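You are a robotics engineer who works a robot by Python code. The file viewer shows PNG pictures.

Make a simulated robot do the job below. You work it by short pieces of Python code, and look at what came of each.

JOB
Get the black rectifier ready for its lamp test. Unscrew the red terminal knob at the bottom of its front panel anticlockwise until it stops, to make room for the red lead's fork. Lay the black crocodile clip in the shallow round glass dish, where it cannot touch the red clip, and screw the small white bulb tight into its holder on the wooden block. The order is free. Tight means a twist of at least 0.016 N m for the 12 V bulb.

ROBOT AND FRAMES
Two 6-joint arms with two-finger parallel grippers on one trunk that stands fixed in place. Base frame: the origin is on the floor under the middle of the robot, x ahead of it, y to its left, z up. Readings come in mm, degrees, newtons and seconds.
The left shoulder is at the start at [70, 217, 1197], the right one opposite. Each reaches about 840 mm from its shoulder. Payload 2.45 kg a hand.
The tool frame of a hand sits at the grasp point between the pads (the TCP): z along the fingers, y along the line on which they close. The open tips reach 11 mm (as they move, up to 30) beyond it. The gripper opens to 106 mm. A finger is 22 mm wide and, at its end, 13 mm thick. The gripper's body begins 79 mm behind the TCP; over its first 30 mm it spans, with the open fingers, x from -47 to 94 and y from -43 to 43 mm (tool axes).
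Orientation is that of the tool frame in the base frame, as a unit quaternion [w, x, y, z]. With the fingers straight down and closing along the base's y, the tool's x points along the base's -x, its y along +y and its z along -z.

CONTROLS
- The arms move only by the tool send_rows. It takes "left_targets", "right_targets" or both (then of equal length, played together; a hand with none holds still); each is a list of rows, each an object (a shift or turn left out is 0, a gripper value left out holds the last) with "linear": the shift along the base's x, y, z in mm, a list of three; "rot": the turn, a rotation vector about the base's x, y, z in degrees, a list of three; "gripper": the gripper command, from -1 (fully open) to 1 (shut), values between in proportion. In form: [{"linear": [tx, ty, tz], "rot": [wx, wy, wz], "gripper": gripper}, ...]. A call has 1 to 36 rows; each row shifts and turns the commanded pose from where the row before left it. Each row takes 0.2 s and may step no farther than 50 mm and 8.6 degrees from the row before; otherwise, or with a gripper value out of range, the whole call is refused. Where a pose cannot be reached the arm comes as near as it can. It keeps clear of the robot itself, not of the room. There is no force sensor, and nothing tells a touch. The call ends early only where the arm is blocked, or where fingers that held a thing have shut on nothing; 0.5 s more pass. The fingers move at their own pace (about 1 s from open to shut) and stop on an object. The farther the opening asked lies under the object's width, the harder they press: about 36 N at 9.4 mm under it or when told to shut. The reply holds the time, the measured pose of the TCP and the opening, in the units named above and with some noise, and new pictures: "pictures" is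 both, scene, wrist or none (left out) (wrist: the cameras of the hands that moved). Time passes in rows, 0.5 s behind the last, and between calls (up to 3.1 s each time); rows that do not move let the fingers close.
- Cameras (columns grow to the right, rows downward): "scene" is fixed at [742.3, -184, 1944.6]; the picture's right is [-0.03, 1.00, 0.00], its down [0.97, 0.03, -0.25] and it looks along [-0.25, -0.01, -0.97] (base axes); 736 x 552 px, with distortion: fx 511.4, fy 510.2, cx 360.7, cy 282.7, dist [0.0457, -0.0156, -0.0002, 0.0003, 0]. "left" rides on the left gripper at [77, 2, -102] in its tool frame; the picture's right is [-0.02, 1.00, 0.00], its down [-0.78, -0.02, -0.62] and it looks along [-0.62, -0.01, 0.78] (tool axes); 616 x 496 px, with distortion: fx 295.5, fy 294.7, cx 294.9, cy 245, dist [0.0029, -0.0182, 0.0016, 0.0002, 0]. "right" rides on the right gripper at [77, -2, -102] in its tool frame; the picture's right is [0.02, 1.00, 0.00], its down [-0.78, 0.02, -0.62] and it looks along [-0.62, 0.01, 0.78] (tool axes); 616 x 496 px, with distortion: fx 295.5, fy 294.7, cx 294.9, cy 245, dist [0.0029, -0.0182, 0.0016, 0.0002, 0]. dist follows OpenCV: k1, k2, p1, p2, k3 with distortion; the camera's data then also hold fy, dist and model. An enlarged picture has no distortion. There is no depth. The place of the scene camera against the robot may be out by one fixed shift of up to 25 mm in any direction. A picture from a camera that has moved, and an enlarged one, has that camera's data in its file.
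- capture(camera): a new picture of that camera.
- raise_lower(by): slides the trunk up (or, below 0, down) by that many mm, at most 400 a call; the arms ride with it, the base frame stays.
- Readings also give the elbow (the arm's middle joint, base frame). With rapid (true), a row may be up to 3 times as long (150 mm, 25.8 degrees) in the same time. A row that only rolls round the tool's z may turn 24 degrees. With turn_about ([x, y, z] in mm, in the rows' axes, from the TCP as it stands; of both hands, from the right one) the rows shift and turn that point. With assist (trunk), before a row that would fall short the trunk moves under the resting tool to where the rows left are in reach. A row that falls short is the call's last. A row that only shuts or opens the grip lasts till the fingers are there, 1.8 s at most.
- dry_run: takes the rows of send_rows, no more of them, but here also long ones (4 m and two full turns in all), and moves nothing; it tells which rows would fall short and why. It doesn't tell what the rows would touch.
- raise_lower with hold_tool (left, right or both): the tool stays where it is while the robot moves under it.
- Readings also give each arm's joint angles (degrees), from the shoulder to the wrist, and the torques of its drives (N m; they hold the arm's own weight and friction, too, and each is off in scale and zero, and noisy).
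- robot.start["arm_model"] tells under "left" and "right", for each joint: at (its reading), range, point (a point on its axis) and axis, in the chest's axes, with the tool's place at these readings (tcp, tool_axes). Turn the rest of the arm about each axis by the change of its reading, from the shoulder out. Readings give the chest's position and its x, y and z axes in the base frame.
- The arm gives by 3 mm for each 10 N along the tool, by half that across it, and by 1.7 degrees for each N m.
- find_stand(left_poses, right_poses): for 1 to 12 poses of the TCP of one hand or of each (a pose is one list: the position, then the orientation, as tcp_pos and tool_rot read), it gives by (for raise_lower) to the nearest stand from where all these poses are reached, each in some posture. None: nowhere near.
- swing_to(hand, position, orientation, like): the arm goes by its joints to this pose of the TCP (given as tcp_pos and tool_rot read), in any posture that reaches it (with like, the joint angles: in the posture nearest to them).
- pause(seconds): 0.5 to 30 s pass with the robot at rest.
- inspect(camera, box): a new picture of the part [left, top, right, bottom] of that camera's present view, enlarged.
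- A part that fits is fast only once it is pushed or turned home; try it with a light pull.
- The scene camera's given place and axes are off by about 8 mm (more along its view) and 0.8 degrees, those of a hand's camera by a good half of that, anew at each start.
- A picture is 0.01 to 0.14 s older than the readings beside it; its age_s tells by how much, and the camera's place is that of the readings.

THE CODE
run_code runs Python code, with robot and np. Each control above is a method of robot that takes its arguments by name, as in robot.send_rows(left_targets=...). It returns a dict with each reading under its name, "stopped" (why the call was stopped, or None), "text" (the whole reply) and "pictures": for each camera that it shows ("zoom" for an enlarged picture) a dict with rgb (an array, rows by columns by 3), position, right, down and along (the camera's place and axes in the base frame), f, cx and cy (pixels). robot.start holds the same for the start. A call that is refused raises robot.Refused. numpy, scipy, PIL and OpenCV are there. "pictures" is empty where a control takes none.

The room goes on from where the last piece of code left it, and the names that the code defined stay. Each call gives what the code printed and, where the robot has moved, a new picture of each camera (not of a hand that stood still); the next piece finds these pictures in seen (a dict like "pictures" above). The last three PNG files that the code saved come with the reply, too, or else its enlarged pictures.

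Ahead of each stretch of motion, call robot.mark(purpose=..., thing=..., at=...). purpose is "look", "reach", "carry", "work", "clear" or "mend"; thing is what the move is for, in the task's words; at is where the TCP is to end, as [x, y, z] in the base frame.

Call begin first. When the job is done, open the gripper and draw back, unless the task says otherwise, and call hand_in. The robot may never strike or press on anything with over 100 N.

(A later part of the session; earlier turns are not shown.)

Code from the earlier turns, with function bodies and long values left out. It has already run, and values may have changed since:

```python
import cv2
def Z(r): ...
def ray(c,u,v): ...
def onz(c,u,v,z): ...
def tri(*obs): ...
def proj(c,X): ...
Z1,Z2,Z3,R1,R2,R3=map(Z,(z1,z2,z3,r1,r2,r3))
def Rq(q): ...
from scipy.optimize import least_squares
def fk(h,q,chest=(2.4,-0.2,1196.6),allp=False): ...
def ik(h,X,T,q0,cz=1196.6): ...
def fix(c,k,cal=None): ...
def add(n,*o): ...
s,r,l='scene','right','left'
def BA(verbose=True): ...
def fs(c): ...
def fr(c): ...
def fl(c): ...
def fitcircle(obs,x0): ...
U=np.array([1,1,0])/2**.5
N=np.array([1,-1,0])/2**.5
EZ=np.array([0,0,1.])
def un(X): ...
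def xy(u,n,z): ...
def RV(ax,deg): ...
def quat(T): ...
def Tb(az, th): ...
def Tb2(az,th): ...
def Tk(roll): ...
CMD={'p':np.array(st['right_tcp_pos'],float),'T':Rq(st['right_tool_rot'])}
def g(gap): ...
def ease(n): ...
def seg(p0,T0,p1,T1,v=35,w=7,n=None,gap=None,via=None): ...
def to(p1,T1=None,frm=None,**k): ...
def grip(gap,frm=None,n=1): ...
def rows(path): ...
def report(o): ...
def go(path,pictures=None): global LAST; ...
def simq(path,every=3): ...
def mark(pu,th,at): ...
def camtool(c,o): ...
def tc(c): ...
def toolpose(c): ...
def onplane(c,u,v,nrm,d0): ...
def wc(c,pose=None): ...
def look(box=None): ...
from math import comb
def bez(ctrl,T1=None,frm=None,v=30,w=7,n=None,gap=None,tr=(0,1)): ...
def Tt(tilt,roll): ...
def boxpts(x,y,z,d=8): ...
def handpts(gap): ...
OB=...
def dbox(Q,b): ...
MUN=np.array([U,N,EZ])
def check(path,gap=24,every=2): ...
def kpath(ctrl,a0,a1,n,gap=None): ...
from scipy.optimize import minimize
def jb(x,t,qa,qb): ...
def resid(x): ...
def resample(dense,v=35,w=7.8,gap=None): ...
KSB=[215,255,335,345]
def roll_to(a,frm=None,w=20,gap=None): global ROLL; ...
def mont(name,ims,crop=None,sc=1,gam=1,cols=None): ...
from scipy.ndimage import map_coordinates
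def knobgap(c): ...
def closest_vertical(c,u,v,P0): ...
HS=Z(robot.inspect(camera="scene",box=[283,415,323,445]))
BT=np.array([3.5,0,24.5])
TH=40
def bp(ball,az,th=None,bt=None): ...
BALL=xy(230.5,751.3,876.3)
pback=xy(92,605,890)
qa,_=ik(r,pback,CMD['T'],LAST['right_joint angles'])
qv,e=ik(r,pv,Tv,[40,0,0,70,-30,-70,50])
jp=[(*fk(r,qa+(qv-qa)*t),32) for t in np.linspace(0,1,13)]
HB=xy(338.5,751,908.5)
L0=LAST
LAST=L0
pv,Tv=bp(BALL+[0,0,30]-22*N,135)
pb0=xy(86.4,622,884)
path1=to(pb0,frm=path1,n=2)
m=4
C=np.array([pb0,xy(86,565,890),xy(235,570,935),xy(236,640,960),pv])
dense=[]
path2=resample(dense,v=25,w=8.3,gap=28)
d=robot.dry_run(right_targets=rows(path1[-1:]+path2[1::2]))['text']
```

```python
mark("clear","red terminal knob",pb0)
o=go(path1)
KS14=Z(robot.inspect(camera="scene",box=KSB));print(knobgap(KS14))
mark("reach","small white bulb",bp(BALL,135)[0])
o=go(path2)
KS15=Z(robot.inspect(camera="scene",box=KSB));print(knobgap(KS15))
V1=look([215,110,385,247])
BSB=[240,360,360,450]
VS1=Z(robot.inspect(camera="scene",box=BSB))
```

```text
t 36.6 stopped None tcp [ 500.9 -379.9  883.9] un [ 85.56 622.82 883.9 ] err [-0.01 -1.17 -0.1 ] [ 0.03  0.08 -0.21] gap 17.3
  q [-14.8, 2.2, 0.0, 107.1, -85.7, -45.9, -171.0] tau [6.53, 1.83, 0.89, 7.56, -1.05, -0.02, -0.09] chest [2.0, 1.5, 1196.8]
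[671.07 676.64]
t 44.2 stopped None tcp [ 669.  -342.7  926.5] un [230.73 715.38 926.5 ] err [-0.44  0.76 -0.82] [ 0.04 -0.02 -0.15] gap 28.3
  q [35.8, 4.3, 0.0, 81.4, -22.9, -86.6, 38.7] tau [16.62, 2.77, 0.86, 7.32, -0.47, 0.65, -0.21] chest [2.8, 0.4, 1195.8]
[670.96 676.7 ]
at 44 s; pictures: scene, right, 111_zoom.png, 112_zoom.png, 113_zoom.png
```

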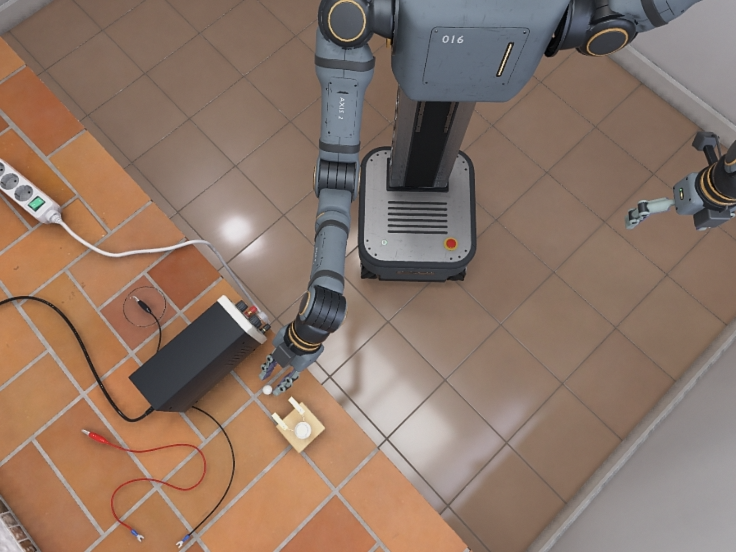

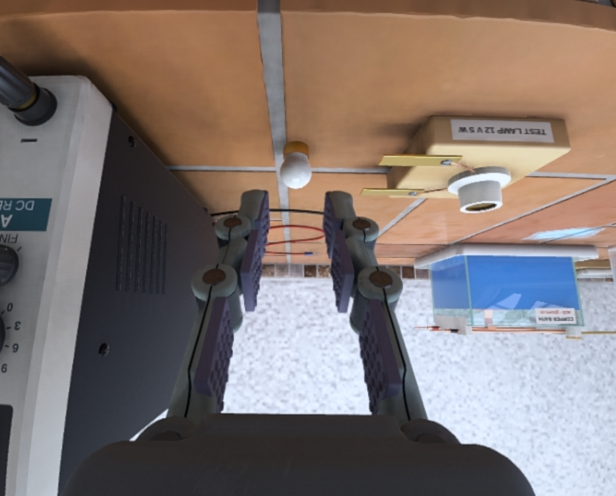

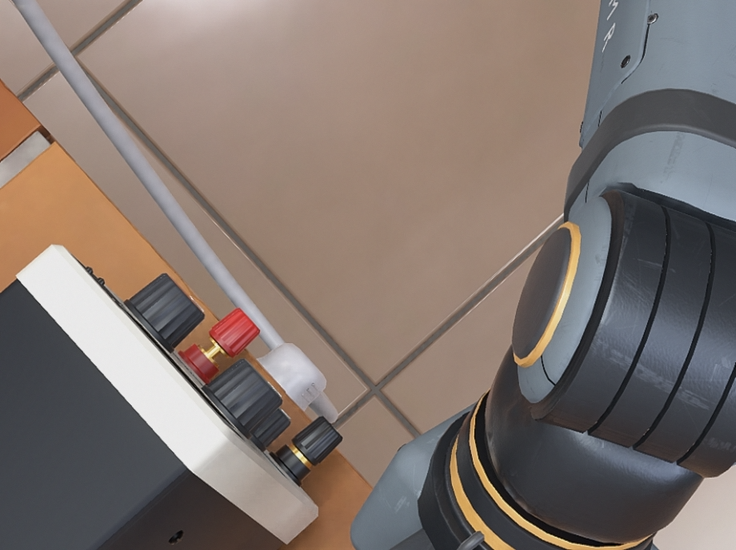

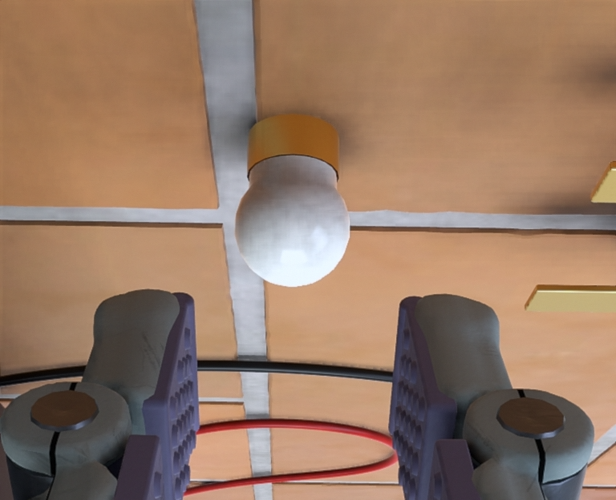

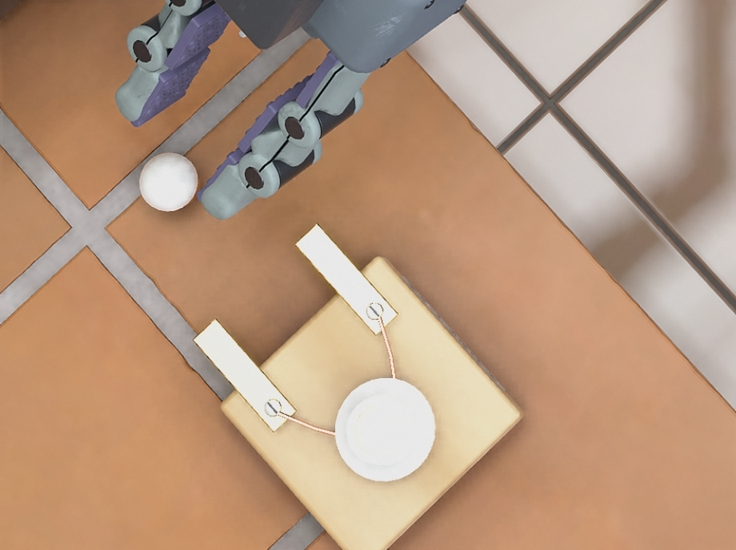

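```python
V2=look([420,140,530,229])
X,e=tri((wc(V1),292.7,229),(fs(VS1),168,182));print('ball',un(X),e,'dia',115/V1['f']*(X-wc(V1)['position'])@wc(V1)['along']);XB=X
print([closest_vertical(wc(V1),u,v,XB) for u,v in((250,131),(338,133),(248,173),(340,175),(293,287))])
# scene offset against the commanded hand pose, from the finger discs
for xx in (11.6,13,14):
    a=onplane(tc(V1),65,410,[1,0,0],xx);b=onplane(tc(V1),531,416,[1,0,0],xx)
    out=[]
    for t_,(u,v) in((a,(143,51)),(b,(253,178))):
        W=CMD['p']+CMD['T']@(t_*[-1,1,1]);out.append(un(onz(fs(VS1),u,v,W[2])-W))
    print(xx,a,b,out)
for sy,(u,v) in((-1,(135,126)),(1,(198,193))):
    W=CMD['p']+CMD['T']@[-10.9,sy*14.15,29.9];print(un(onz(fs(VS1),u,v,W[2])-W))
```

```text
ball [230.43 750.68 876.3 ] [0.42, 0.42] dia 18.707744509721408
[(-7.7, 859.27), (6.88, 859.4), (-7.87, 866.81), (7.24, 866.94), (-0.24, 886.39)]
11.6 [ 11.6  -26.94   0.74] [11.6  26.96  1.06] [array([ 0.79, -1.11,  0.  ]), array([ 0.22, -0.63,  0.  ])]
13 [ 13.   -26.45  -1.29] [13.   26.37 -0.98] [array([ 0.8 , -1.05,  0.  ]), array([ 1.16, -0.57,  0.  ])]
14 [ 14.   -26.1   -2.74] [14.   25.96 -2.44] [array([ 0.8 , -1.02,  0.  ]), array([ 1.84, -0.54,  0.  ])]
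[-0.28 -0.28  0.  ]
[ 1.17 -1.17  0.  ]
at 44 s; pictures: 115_zoom.png
```

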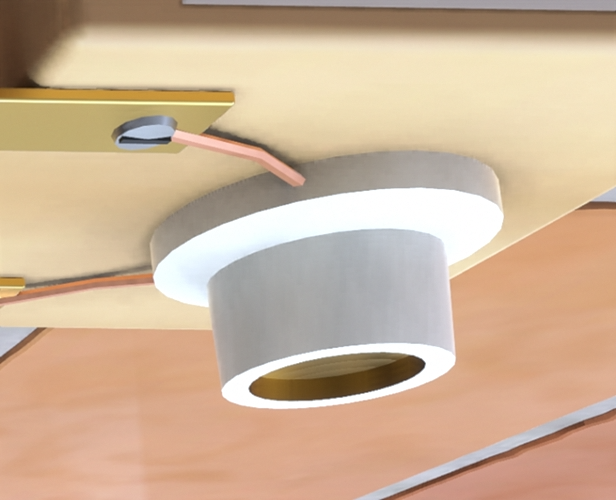

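```python
X,e=tri((wc(V2),338.5,376),(fs(HS),350.5,280));print('holder',un(X),e);XH=X
print([closest_vertical(wc(V2),u,v,XH) for u,v in((222,395),(456,357),(249,391),(426,361))])
BALL=xy(230.1,751.4,876.6)
pg,Tg=bp(BALL,135)
mark("reach","small white bulb",pg)
o=go(grip(17.3,to(pg,Tg,n=5)))
VB=[240,130,360,227+10]
V3=look([230,135,370,248]);VS2=Z(robot.inspect(camera="scene",box=BSB))
```

```text
holder [338.44 750.65 895.48] [0.38, 0.38]
[(-11.19, 895.99), (9.84, 895.43), (-8.63, 895.89), (7.31, 895.34)]
t 46.3 stopped None tcp [ 684.8 -358.5  898.8] un [230.73 737.72 898.8 ] err [0.01 0.87 1.18] [-0.06  0.02 -0.19] gap 19.5
  q [37.1, 6.1, 0.0, 73.8, -21.4, -80.5, 40.5] tau [17.28, 2.52, 1.07, 7.41, -0.51, 0.53, -0.19] chest [2.9, 0.3, 1195.8]
at 46 s; pictures: scene, right, 117_zoom.png, 118_zoom.png
```

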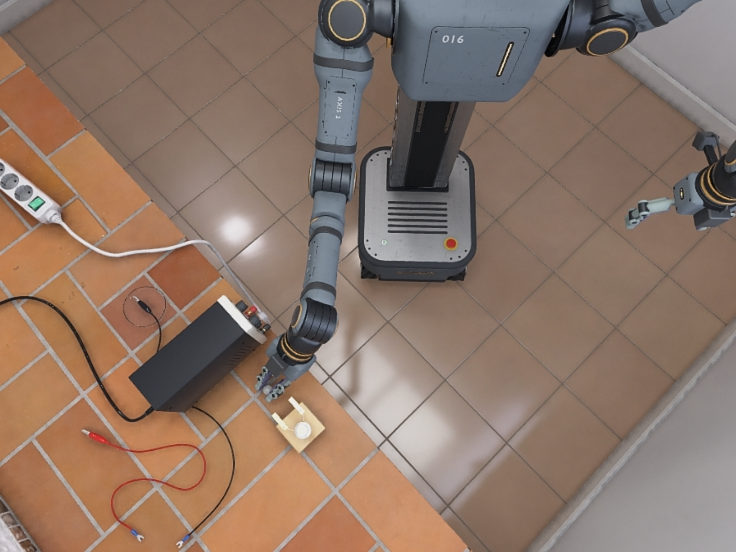

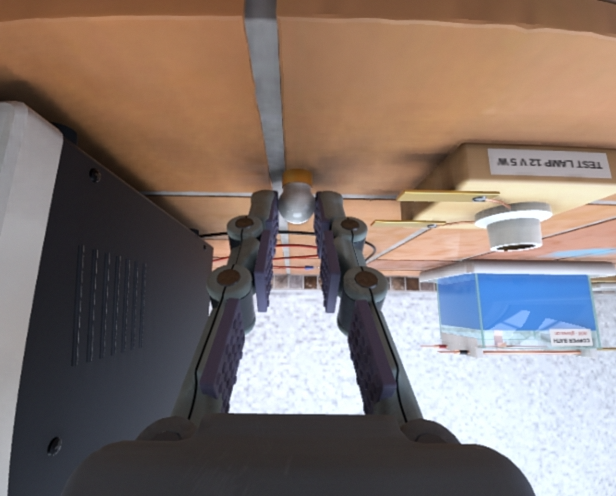

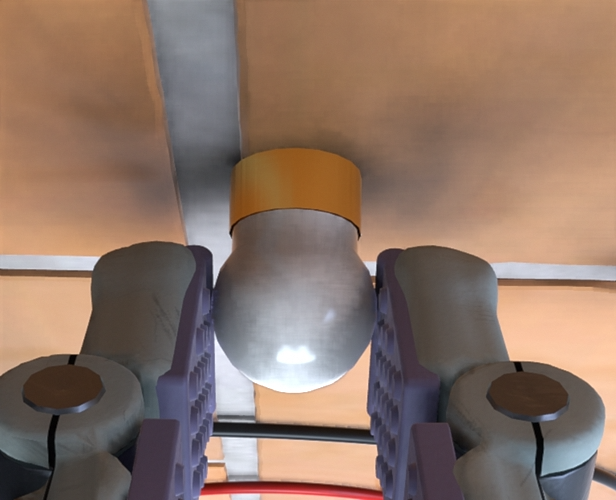

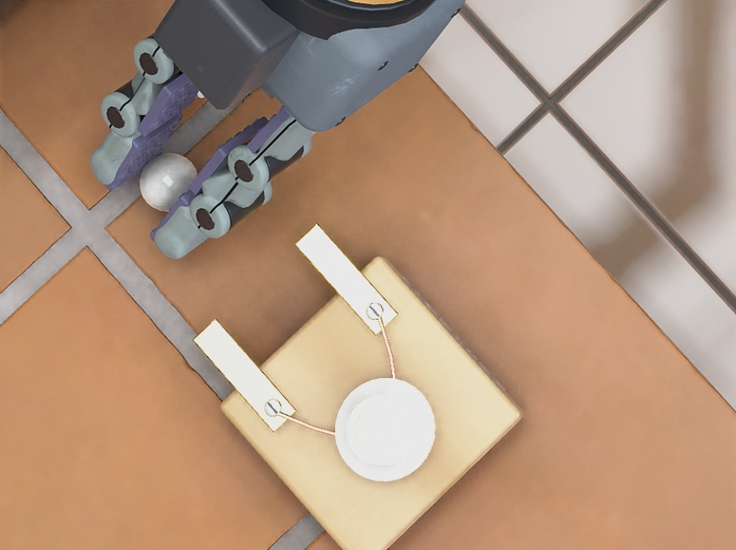

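```python
OB.pop('bulb',None)
HC=xy(338.0,751.3,0)
AZ0,AZ1=206,131
C=np.array([BALL,BALL+55*EZ,HC+EZ*940-20*U,HC+EZ*917.5]);m=3
dense=[]
for t in np.linspace(0,1,300):
    b=sum(comb(m,i)*(1-t)**(m-i)*t**i*C[i] for i in range(m+1))
    x=np.clip((t-.25)/.75,0,1);dense.append(bp(b,135+(AZ0-135)*(x*x*(3-2*x))))
path=resample(dense,v=20,w=7.5);print(len(path))
check(path,gap=20)
d=robot.dry_run(right_targets=rows(path))['text'];print(d);assert 'every row' in d
assert min(dbox((handpts(20)[1]@T.T+p)@MUN.T,OB['rect']) for p,T,_ in path)>10
mark("carry","small white bulb",bp(HC+EZ*910,AZ0)[0])
o=go(path)
VB=[230,115,370,228]
V4=look(VB);VS3=Z(robot.inspect(camera="scene",box=BSB));HS2=Z(robot.inspect(camera="scene",box=[283,415,323,445]))
mont('m0.png',[V4]);mont('m1.png',[HS,HS2],gam=3)
```

```text
14
0 [231. 738. 905.] [ 38.   6.   0.  73. -21. -81.  40.] 0.0 {'table': (17, 67, 113), 'rect': (35, 35, 39), 'dials': (43, 43, 51), 'cable': (214, 215, 198), 'block': (13, 83, 113)} [ 276. -247.  982.]
2 [248. 738. 934.] [ 42.   4.   0.  72. -23. -83.  39.] 0.0 {'table': (45, 89, 141), 'rect': (51, 51, 58), 'dials': (59, 59, 79), 'cable': (238, 240, 215), 'block': (24, 105, 135)} [ 291. -239.  996.]
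4 [268. 739. 946.] [ 42.   6.   0.  74. -13. -80.  26.] 0.0 {'table': (57, 94, 153), 'rect': (59, 55, 59), 'dials': (71, 60, 84), 'cable': (256, 244, 210), 'block': (36, 115, 145)} [ 290. -248.  997.]
6 [281. 740. 949.] [ 42.   9.   0.  75.  -1. -78.  13.] 0.0 {'table': (61, 91, 156), 'rect': (62, 42, 50), 'dials': (79, 55, 78), 'cable': (266, 232, 197), 'block': (39, 115, 147)} [ 288. -265.  997.]
8 [293. 742. 950.] [ 43.  13.   0.  72.  11. -75.  -1.] 0.0 {'table': (62, 89, 157), 'rect': (69, 26, 41), 'dials': (93, 35, 73), 'cable': (274, 220, 186), 'block': (40, 111, 146)} [ 290. -282. 1005.]
10 [306. 744. 949.] [ 46.  15.   0.  65.  23. -74. -18.] 0.0 {'table': (60, 88, 155), 'rect': (80, 9, 37), 'dials': (113, 19, 71), 'cable': (286, 212, 182), 'block': (39, 104, 141)} [ 299. -294. 1021.]
12 [320. 747. 943.] [ 52.  16.   0.  53.  32. -73. -34.] 0.0 {'table': (55, 82, 150), 'rect': (97, 9, 35), 'dials': (130, 28, 73), 'cable': (303, 212, 187), 'block': (33, 92, 133)} [ 315. -298. 1046.]
13 [326. 747. 939.] [ 54.  16.   0.  49.  33. -72. -37.] 0.0 {'table': (50, 78, 145), 'rect': (103, 13, 32), 'dials': (135, 32, 70), 'cable': (307, 214, 190), 'block': (28, 86, 128)} [ 320. -296. 1053.]
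every row is in reach
Traceback (most recent call last):
  File "code41", line 13, in <module>
    assert min(dbox((handpts(20)[1]@T.T+p)@MUN.T,OB['rect']) for p,T,_ in path)>10
           ^^^^^^^^^^^^^^^^^^^^^^^^^^^^^^^^^^^^^^^^^^^^^^^^^^^^^^^^^^^^^^^^^^^^^^^
AssertionError
at 46 s; pictures: scene
```

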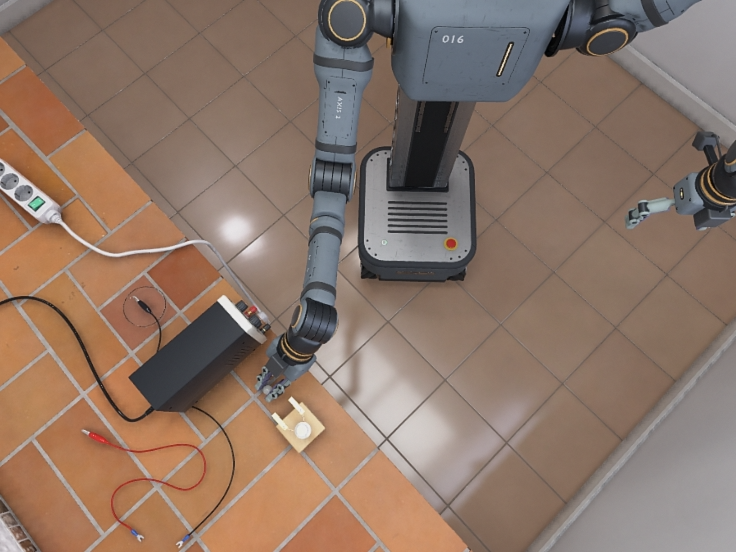

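```python
C=np.array([BALL,BALL+50*EZ,HC+EZ*930,HC+EZ*917.5]);m=3
dense=[]
for t in np.linspace(0,1,300):
    b=sum(comb(m,i)*(1-t)**(m-i)*t**i*C[i] for i in range(m+1))
    x=np.clip((t-.2)/.8,0,1);dense.append(bp(b,135+(AZ0-135)*x))
path=resample(dense,v=20,w=7.5);print(len(path))
print([un(p+T@BT).round().tolist() for p,T,_ in path])
d=robot.dry_run(right_targets=rows(path))['text'];print(d);assert 'every row' in d
assert min(dbox((handpts(20)[1]@T.T+p)@MUN.T,OB['rect']) for p,T,_ in path)>12
mark("carry","small white bulb",bp(HC+EZ*910,AZ0)[0])
o=go(path)
VB=[230,115,370,228]
V4=look(VB);VS3=Z(robot.inspect(camera="scene",box=BSB));HS2=Z(robot.inspect(camera="scene",box=[283,415,323,445]))
mont('m0.png',[V4]);mont('m1.png',[HS,HS2],gam=3)
```

```text
13
[[231.0, 751.0, 884.0], [238.0, 751.0, 898.0], [248.0, 751.0, 907.0], [259.0, 751.0, 913.0], [271.0, 751.0, 917.0], [284.0, 751.0, 921.0], [297.0, 751.0, 923.0], [309.0, 751.0, 924.0], [320.0, 751.0, 923.0], [329.0, 751.0, 922.0], [335.0, 751.0, 921.0], [338.0, 751.0, 919.0], [338.0, 751.0, 918.0]]
every row is in reach
t 50.0 stopped None tcp [ 757.4 -297.4  938.3] un [325.27 745.86 938.3 ] err [-1.11  0.58 -0.22] [ 0.3   0.26 -0.3 ] gap 19.5
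  q [53.1, 15.9, 0.0, 51.6, 33.3, -72.7, -36.2] tau [20.26, 3.39, 0.88, 7.36, 0.5, 0.65, -0.15] chest [3.2, -0.0, 1195.8]
at 50 s; pictures: scene, right, m0.png, m1.png
```

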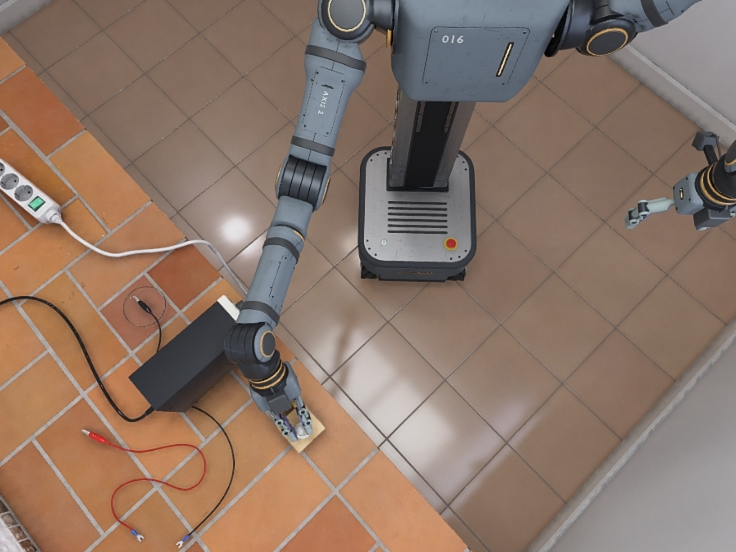

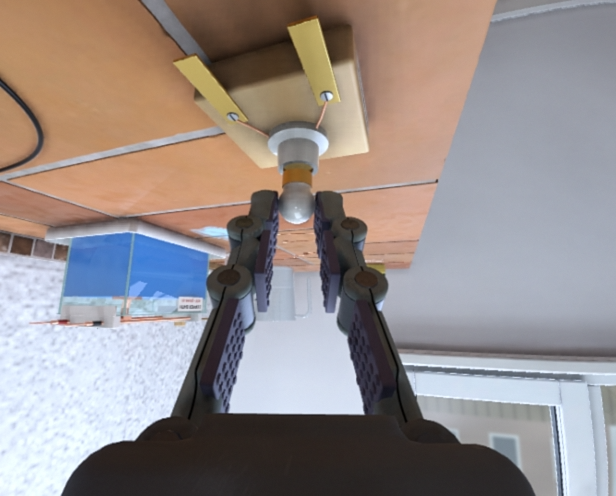

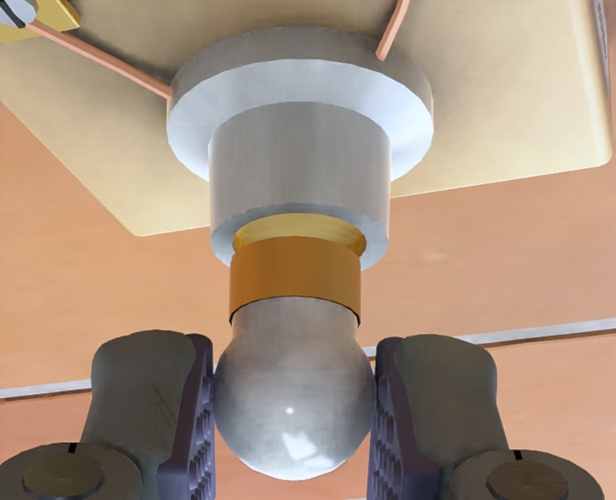

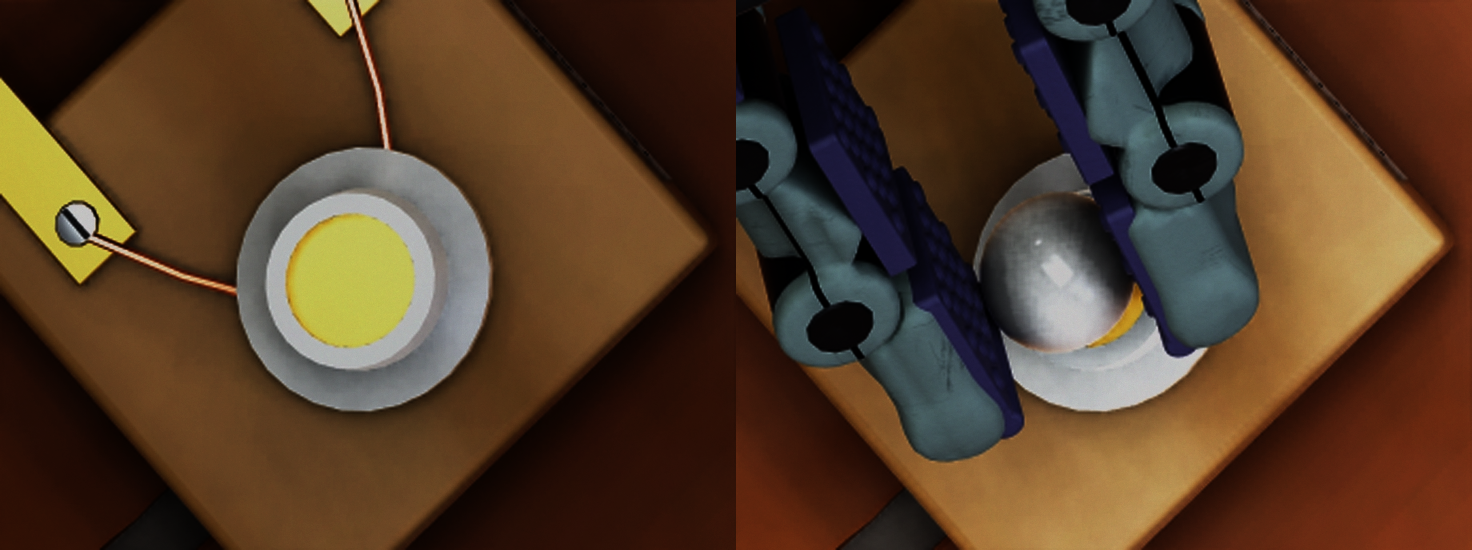

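```python
Hs=onz(fs(HS),350.5,280,895.3);Bs=onz(fs(HS2),1058.5-736,272.5,917.3)
print('scene offset holder-ball',un(Hs-Bs))
X,e=tri((wc(V4),299.5,238),(wc(V2),338.5,376));print('holder from hand views',un(X),e)
ax=HC+EZ*900
print('holder',[closest_vertical(wc(V4),u,v,ax) for u,v in((211,238),(388,240),(299.5,238))],'ball',closest_vertical(wc(V4),295,399,ax),'base',[closest_vertical(wc(V4),u,v,ax) for u,v in((231,262),(360,264))])
rad=np.array([np.cos(np.radians(AZ0)),np.sin(np.radians(AZ0)),0]);tan=np.cross(EZ,-rad)
print('forward',(Hs-Bs)@-rad,'left',(Hs-Bs)@tan)
```

```text
scene offset holder-ball [  1.59   0.22 -22.  ]
holder from hand views [338.14 750.9  895.47] [0.05, 0.05]
holder [(-9.88, 895.87), (10.7, 895.94), (0.42, 895.42)] ball (0.12, 915.09) base [(-7.49, 898.69), (7.47, 898.76)]
forward 1.5710141390602648 left 0.30922621115465515
at 50 s; pictures: none, as the robot has not moved
```

```python
p1=CMD['p']-1.4*rad+0.35*tan
mark("carry","small white bulb",p1-6.6*EZ)
path=[(p1-0.8*EZ,CMD['T'],None)];path=to(p1-6.6*EZ,frm=path,n=3)
o=go(path)
HSB=[283,415,323,445]
V5=look(VB);VS4=Z(robot.inspect(camera="scene",box=BSB));HS3=Z(robot.inspect(camera="scene",box=HSB))
mont('m0.png',[V4,V5]);mont('m1.png',[HS2,HS3],gam=2)
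```

```text
t 50.9 stopped None tcp [ 759.7 -296.3  933.4] un [327.67 746.7  933.4 ] err [0.09 0.75 1.48] [ 0.36  0.02 -0.29] gap 19.5
  q [53.1, 15.7, 0.0, 50.8, 33.3, -71.9, -36.6] tau [18.58, 5.17, 0.92, 6.11, 0.16, 0.32, -0.22] chest [2.9, 0.2, 1195.9]
at 51 s; pictures: scene, right, m0.png, m1.png
```

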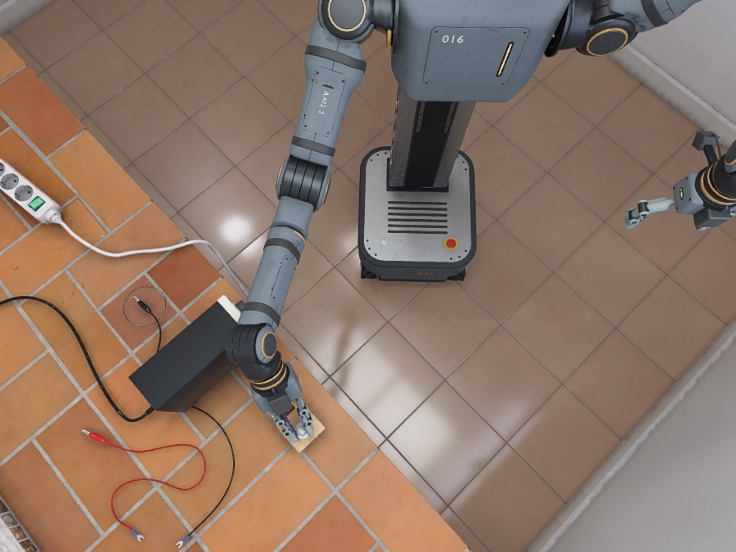

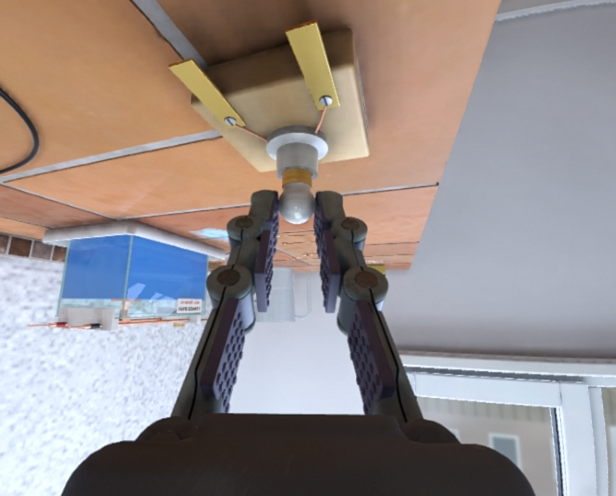

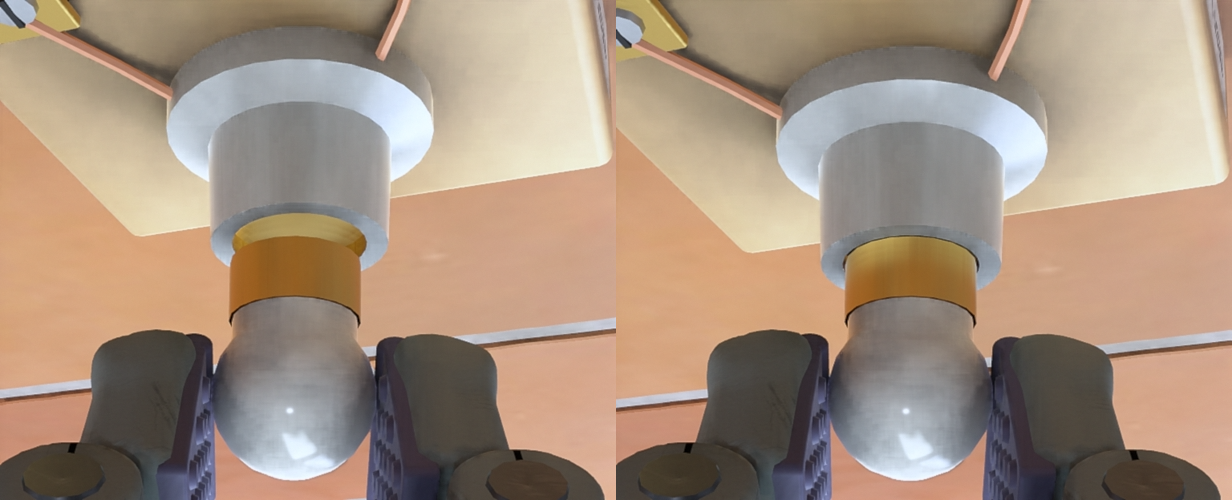

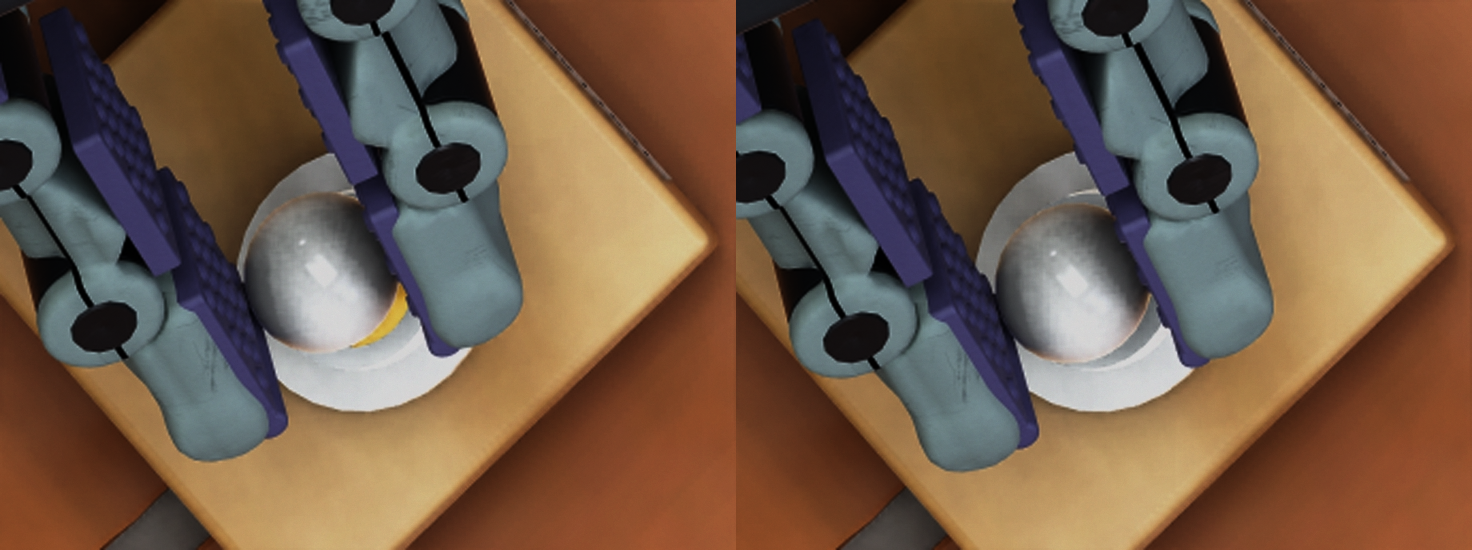

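```python
ax=xy(338.14,750.9,900)
for c,pts in((V4,[(300,203,10.5),(300,101,10.7),(300,59,16.3),(296,297,7.5),(296,236,7.5)]),(V5,[(295,226,10.5),(295,122,10.7),(296,79,16.3),(296,297,7.5),(296,236,7.5)])):
    print([closest_vertical(wc(c),u,v,ax+rr*rad) for u,v,rr in pts])
print(un(Hs-onz(fs(HS3),1073-736,284,912.5)))
V5z=look([270,150,325,194]);
mont('m0.png',[V5z],gam=0.8)
```

```text
[(-0.2, 896.4), (-0.33, 884.36), (-0.49, 882.86), (-0.46, 905.97), (-0.54, 898.8)]
[(-0.38, 893.19), (-0.53, 881.12), (-0.56, 879.49), (-0.13, 899.98), (-0.21, 892.88)]
[ -0.32   0.14 -17.2 ]
at 51 s; pictures: m0.png
```

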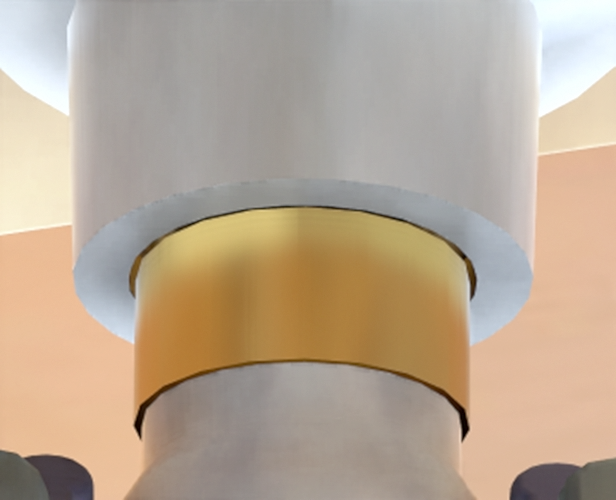

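```python
BZ=908.8
AX=xy(338.05,750.9,0)
BT2=CMD['T'].T@(AX+BZ*EZ-CMD['p']);print(BT2);BT2[1]=0
AX=CMD['p']+CMD['T']@BT2;AX[2]=0;print(un(AX))
AZ=AZ0
def yaw_to(a,z=None,frm=None,w=7.5,gap=None,ax=None):
    global AZ,BZ,AX
    z=BZ if z is None else z;ax=AX if ax is None else ax
    n=int(np.ceil(abs(a-AZ)/w+1));wt=np.ones(n);wt[0]=wt[-1]=.5
    out=[(*bp(AX+(ax-AX)*e+EZ*(BZ+(z-BZ)*e),AZ+(a-AZ)*e,bt=BT2),gap) for e in np.cumsum(wt)/wt.sum()];AZ,BZ,AX=a,z,ax
    return (frm or [])+out
ZB=[262,140,337,200]
LOG=[]
def snap():
    d=dict(az=AZ,z=BZ,w=look(VB),zz=look(ZB),s=Z(robot.inspect(camera="scene",box=[262,390,342,460])));LOG.append(d);return d
snap()
mark("work","small white bulb",bp(AX+EZ*BZ,AZ1,bt=BT2)[0])
o=go(yaw_to(170,BZ-1.0));snap()
mont('m0.png',[d['w'] for d in LOG[-2:]]);mont('m1.png',[d['s'] for d in LOG[-2:]],gam=1.5)
```

```text
[ 5.99  0.04 25.16]
[338.04 750.94   0.  ]
t 52.6 stopped None tcp [ 759.1 -289.1  934.5] un [332.34 741.19 934.5 ] err [0.48 0.86 3.58] [-0.04 -0.29 -0.02] gap 19.5
  q [46.6, 6.0, 0.0, 63.9, -0.6, -70.5, 7.1] tau [17.31, 1.35, 1.07, 5.75, 0.48, 0.2, -0.15] chest [2.4, -0.1, 1195.8]
at 53 s; pictures: scene, right, m0.png, m1.png
```

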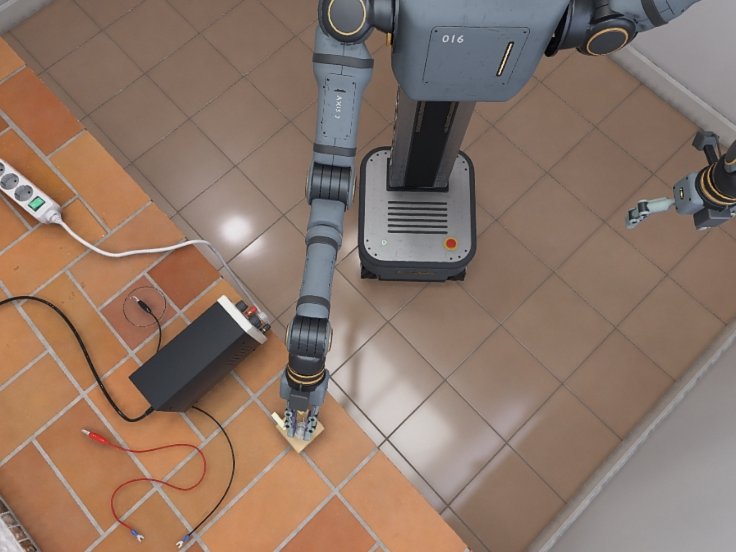

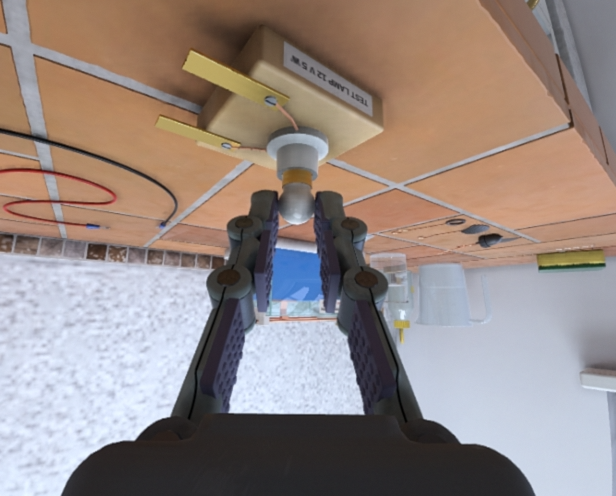

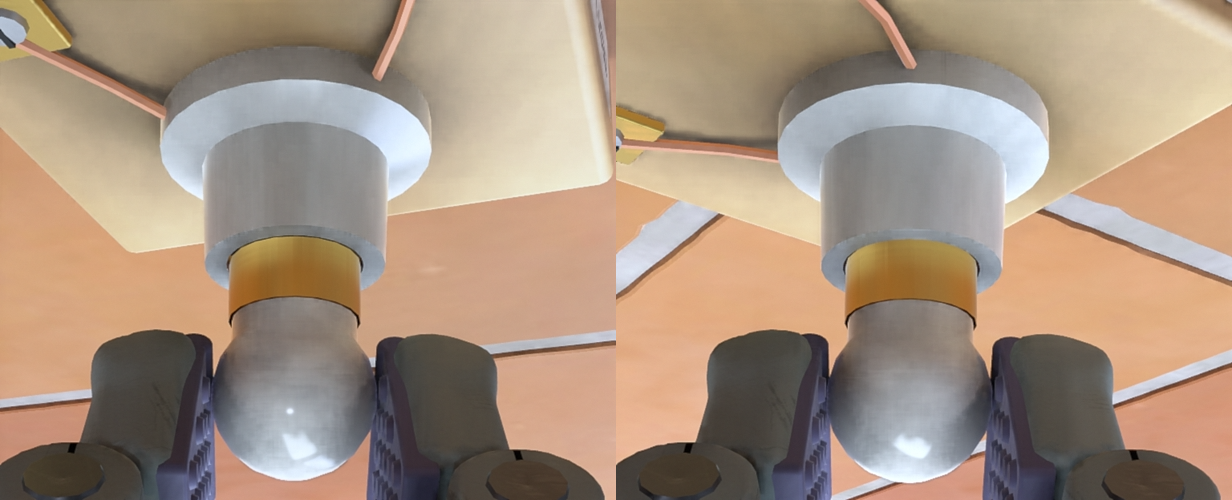

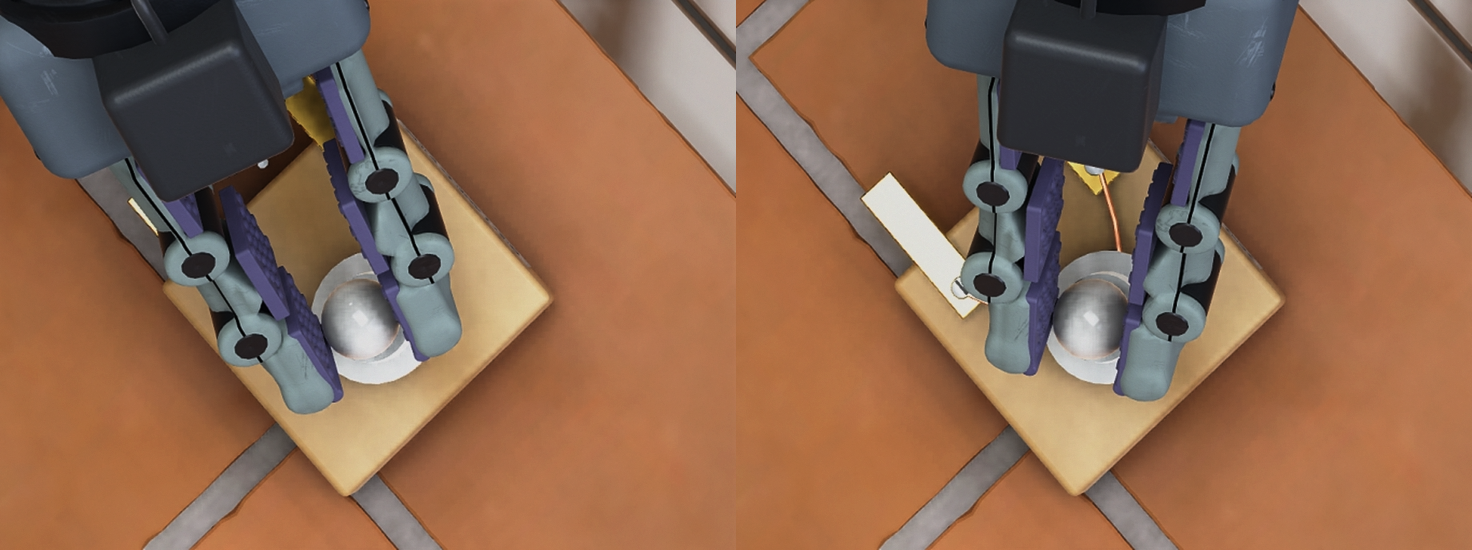

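```python
def brass(c):
    im=c['rgb'].astype(float);sat=(im[...,0]-im[...,2])/(im[...,0]+im[...,2]+1)
    rowsum=(sat[100:420,180:400]>0.28).sum(1);r0=100+int(np.median(np.where(rowsum>200)[0]))
    cx=int(np.mean(np.where(sat[r0,150:430]>0.28)[0]))+150
    pr=sat[:,cx-20:cx+20].mean(1);th=0.17
    a=r0
    while pr[a]>th:a-=1
    b=r0
    while pr[b]>th:b+=1
    a=a+(th-pr[a])/(pr[a+1]-pr[a]);b=b-(th-pr[b])/(pr[b-1]-pr[b])
    return np.round([cx,a,b,(b-a)*140/c['f']],2)
def blockpose(c,guess):
    cc=fs(c);im=c['rgb'].astype(float);f=im[...,1]/(im[...,0]+1)
    ctr=xy(guess[0],guess[1],877);out=[];
    for base in (U,N):
        nr=RV(EZ,guess[2])@base;tg=np.cross(EZ,nr);pts=[]
        for t in np.linspace(-26,26,27):
            ss=np.arange(25,50,0.05);px=np.array([proj(cc,ctr+tg*t+nr*x) for x in(ss[0],ss[-1])])
            px=np.linspace(px[0],px[1],len(ss));v=map_coordinates(f,[px[:,1],px[:,0]],order=1)
            th=(np.median(v[:40])+np.percentile(v[-120:],30))/2;i=np.where(v<th)[0]
            if len(i) and np.median(v[:40])-th>0.03: pts.append((t,ss[i[0]]))
        pts=np.array(pts);q=least_squares(lambda x:x[0]+x[1]*pts[:,0]-pts[:,1],[np.median(pts[:,1]),0],loss='cauchy',f_scale=0.2).x
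        out.append((nr,q[0],-np.degrees(np.arctan(q[1]))))
    ctr=ctr+sum(nr*(d-35) for nr,d,_ in out)
    return np.r_[un(ctr)[:2],guess[2]+np.mean([a for *_,a in out])]
BP=np.array([338.5,750,0.])
def meas(d):
    global BP
    BP=blockpose(d['s'],blockpose(d['s'],BP));d['bp']=BP
    print('az',d['az'],'z',round(d['z'],2),'brass',brass(d['zz']),'block',BP)
o=go(yaw_to(AZ1,BZ+0.3));snap()
for d in LOG: meas(d)
mont('m0.png',[d['zz'] for d in LOG[-3:]],(100,60,480,496));mont('m1.png',[d['s'] for d in LOG[-2:]],gam=1.5)
```

```text
t 54.4 stopped None tcp [ 761.7 -282.5  932.7] un [338.85 738.36 932.7 ] err [-0.72  0.73  1.48] [-0.24 -0.26 -0.08] gap 19.5
  q [61.1, -3.9, 0.0, 37.8, -34.0, -73.9, 54.3] tau [18.65, -0.89, 0.79, 5.69, -0.07, 0.04, -0.14] chest [3.7, 2.4, 1195.4]
az 206 z 908.8 brass [287.   234.32 349.82   6.67] block [331.32 744.92  -0.8 ]
az 170 z 907.8 brass [288.   241.24 354.34   6.53] block [327.39 747.27 -12.92]
az 131 z 908.1 brass [288.   252.57 361.68   6.3 ] block [326.46 750.68  -7.96]
at 54 s; pictures: scene, right, m0.png, m1.png
```

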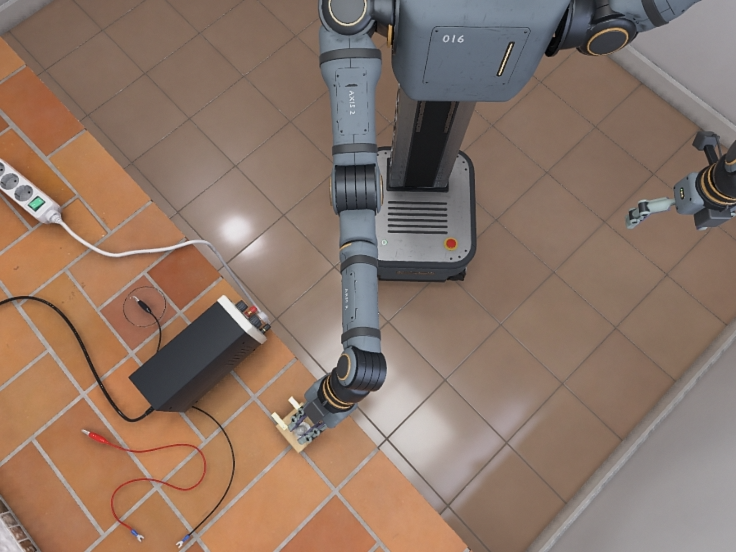

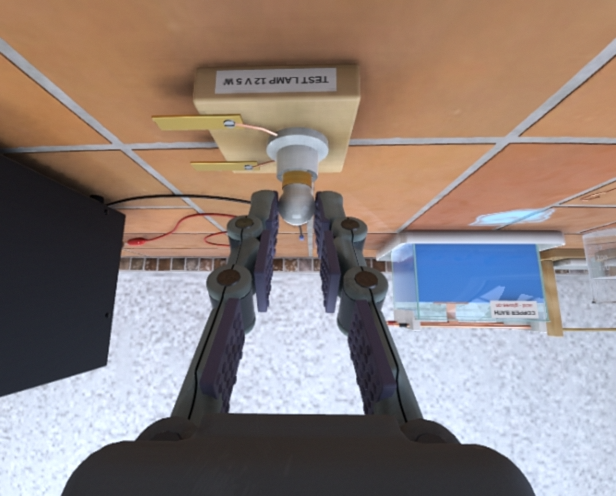

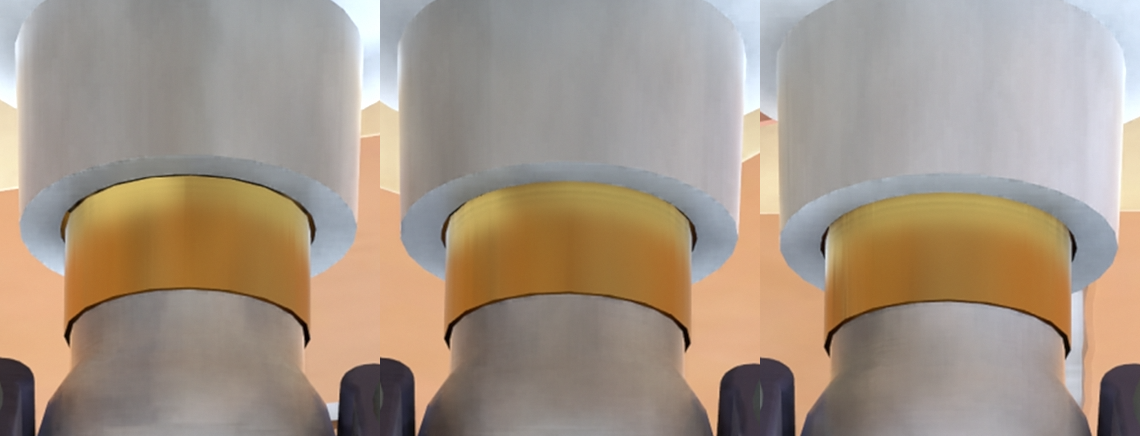

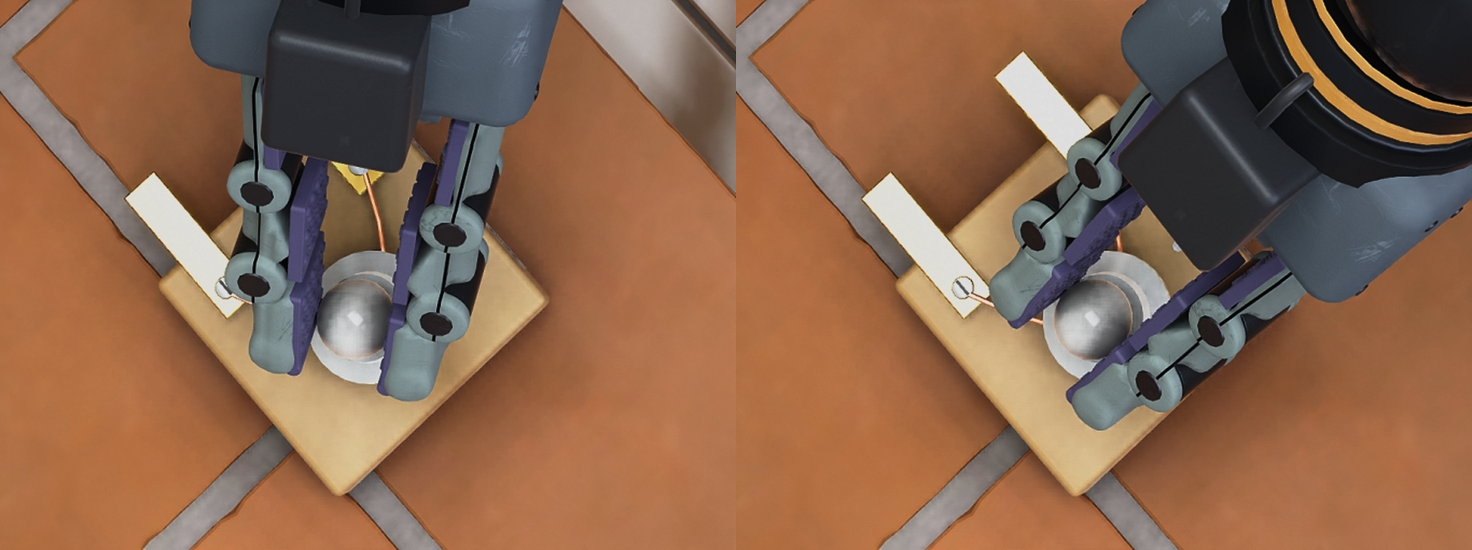

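```python
def blockpose(c,guess):
    cc=fs(c);im=cv2.GaussianBlur(c['rgb'],(0,0),0.8).astype(float)+1
    gr=im[...,1]/im[...,0];br=im[...,2]/im[...,0]
    wood=((gr>0.77)&(gr<0.95)&(br>0.42)&(br<0.78)&(im[...,0]>110)).astype(float);tab=((gr<0.77)&(gr>0.55)&(br<0.62)).astype(float)
    src=np.array([[-50,-50],[50,-50],[50,50],[-50,50]],float)+[338,750]
    Hm=cv2.getPerspectiveTransform(src.astype('f4'),np.array([proj(cc,xy(*x,877)) for x in src],'f4'))
    t=np.linspace(-30,30,41)
    def ring(d): return np.vstack([np.c_[t,t*0+d],np.c_[t,t*0-d],np.c_[t*0+d,t],np.c_[t*0-d,t]])
    def smp(m,Pn):
        q=cv2.perspectiveTransform(Pn[None],Hm)[0];return map_coordinates(m,[q[:,1],q[:,0]],order=1)
    def score(x,ws):
        R=RV(EZ,-x[2])[:2,:2] # (u,n) is left-handed seen from above
        return sum((smp(wood,ring(35-w)@R.T+x[:2])*smp(tab,ring(35+w)@R.T+x[:2])).sum() for w in ws)
    best=max((np.r_[guess[:2],a] for a in np.arange(guess[2]-60,guess[2]+12,1.5)),key=lambda x:score(x,(1,2,3)))
    for ws in((1,2,3),(0.3,0.6,1,1.5)):
        best=minimize(lambda x:-score(x,ws),best,method='Nelder-Mead',options=dict(initial_simplex=best+np.vstack([np.zeros(3),np.eye(3)]),xatol=.02,fatol=.05)).x
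    return best
BP=np.array([338.5,750,0.]);print(blockpose(Z2,BP))
for d in LOG: meas(d)
ax=xy(338.14,750.9,900);dv=ax-wc(V2)['position'];dv[2]=0;dv/=np.linalg.norm(dv)
print([closest_vertical(wc(V2),338,v,ax+7.8*dv) for v in(378,399)])
mont('m0.png',[V2],(220,320,470,420),4,0.6)
```

```text
[339.61 750.08   0.17]
az 206 z 908.8 brass [287.   234.32 349.82   6.67] block [339.61 749.76   0.  ]
az 170 z 907.8 brass [288.   241.24 354.34   6.53] block [338.26 750.98  -0.44]
az 131 z 908.1 brass [288.   252.57 361.68   6.3 ] block [330.63 750.84  -0.4 ]
[(-0.05, 893.48), (-0.27, 895.85)]
at 54 s; pictures: m0.png
```

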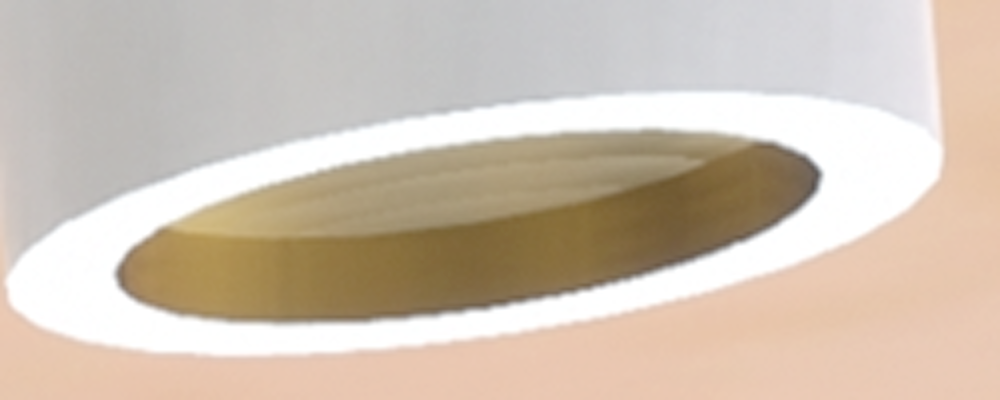

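```python
_bp=blockpose
def meas(d):
    global BP
    BP=_bp(d['s'],np.r_[338.6,750.6,BP[2]]);d['bp']=BP;d['br']=brass(d['zz'])
    print('az',d['az'],'z',round(d['z'],2),'brass',d['br'],'block',BP)
AX0=AX.copy();AZ0,AZ1=208,129
mark("work","small white bulb",bp(AX+EZ*BZ,AZ0,bt=BT2)[0])
path=grip(28);path=yaw_to(AZ0,909.8,path,w=8.2,ax=AX0+[0,-1.3,0])
o=go(path);meas(snap())
mont('m0.png',[d['w'] for d in LOG[-2:]]);mont('m1.png',[d['s'] for d in LOG[-2:]],gam=1.5)
```

```text
t 57.6 stopped None tcp [ 758.7 -298.1  933.7] un [325.69 747.27 933.7 ] err [-1.1   0.61  0.78] [0.06 0.34 0.39] gap 27.7
  q [54.5, 16.1, 0.0, 48.3, 34.8, -72.4, -40.0] tau [20.47, 4.01, 0.91, 7.4, 0.56, 0.64, -0.2] chest [3.5, 0.9, 1196.7]
az 208 z 909.8 brass [288.   242.18 351.31   6.3 ] block [341.58 750.08  -2.32]
at 58 s; pictures: scene, right, m0.png, m1.png
```

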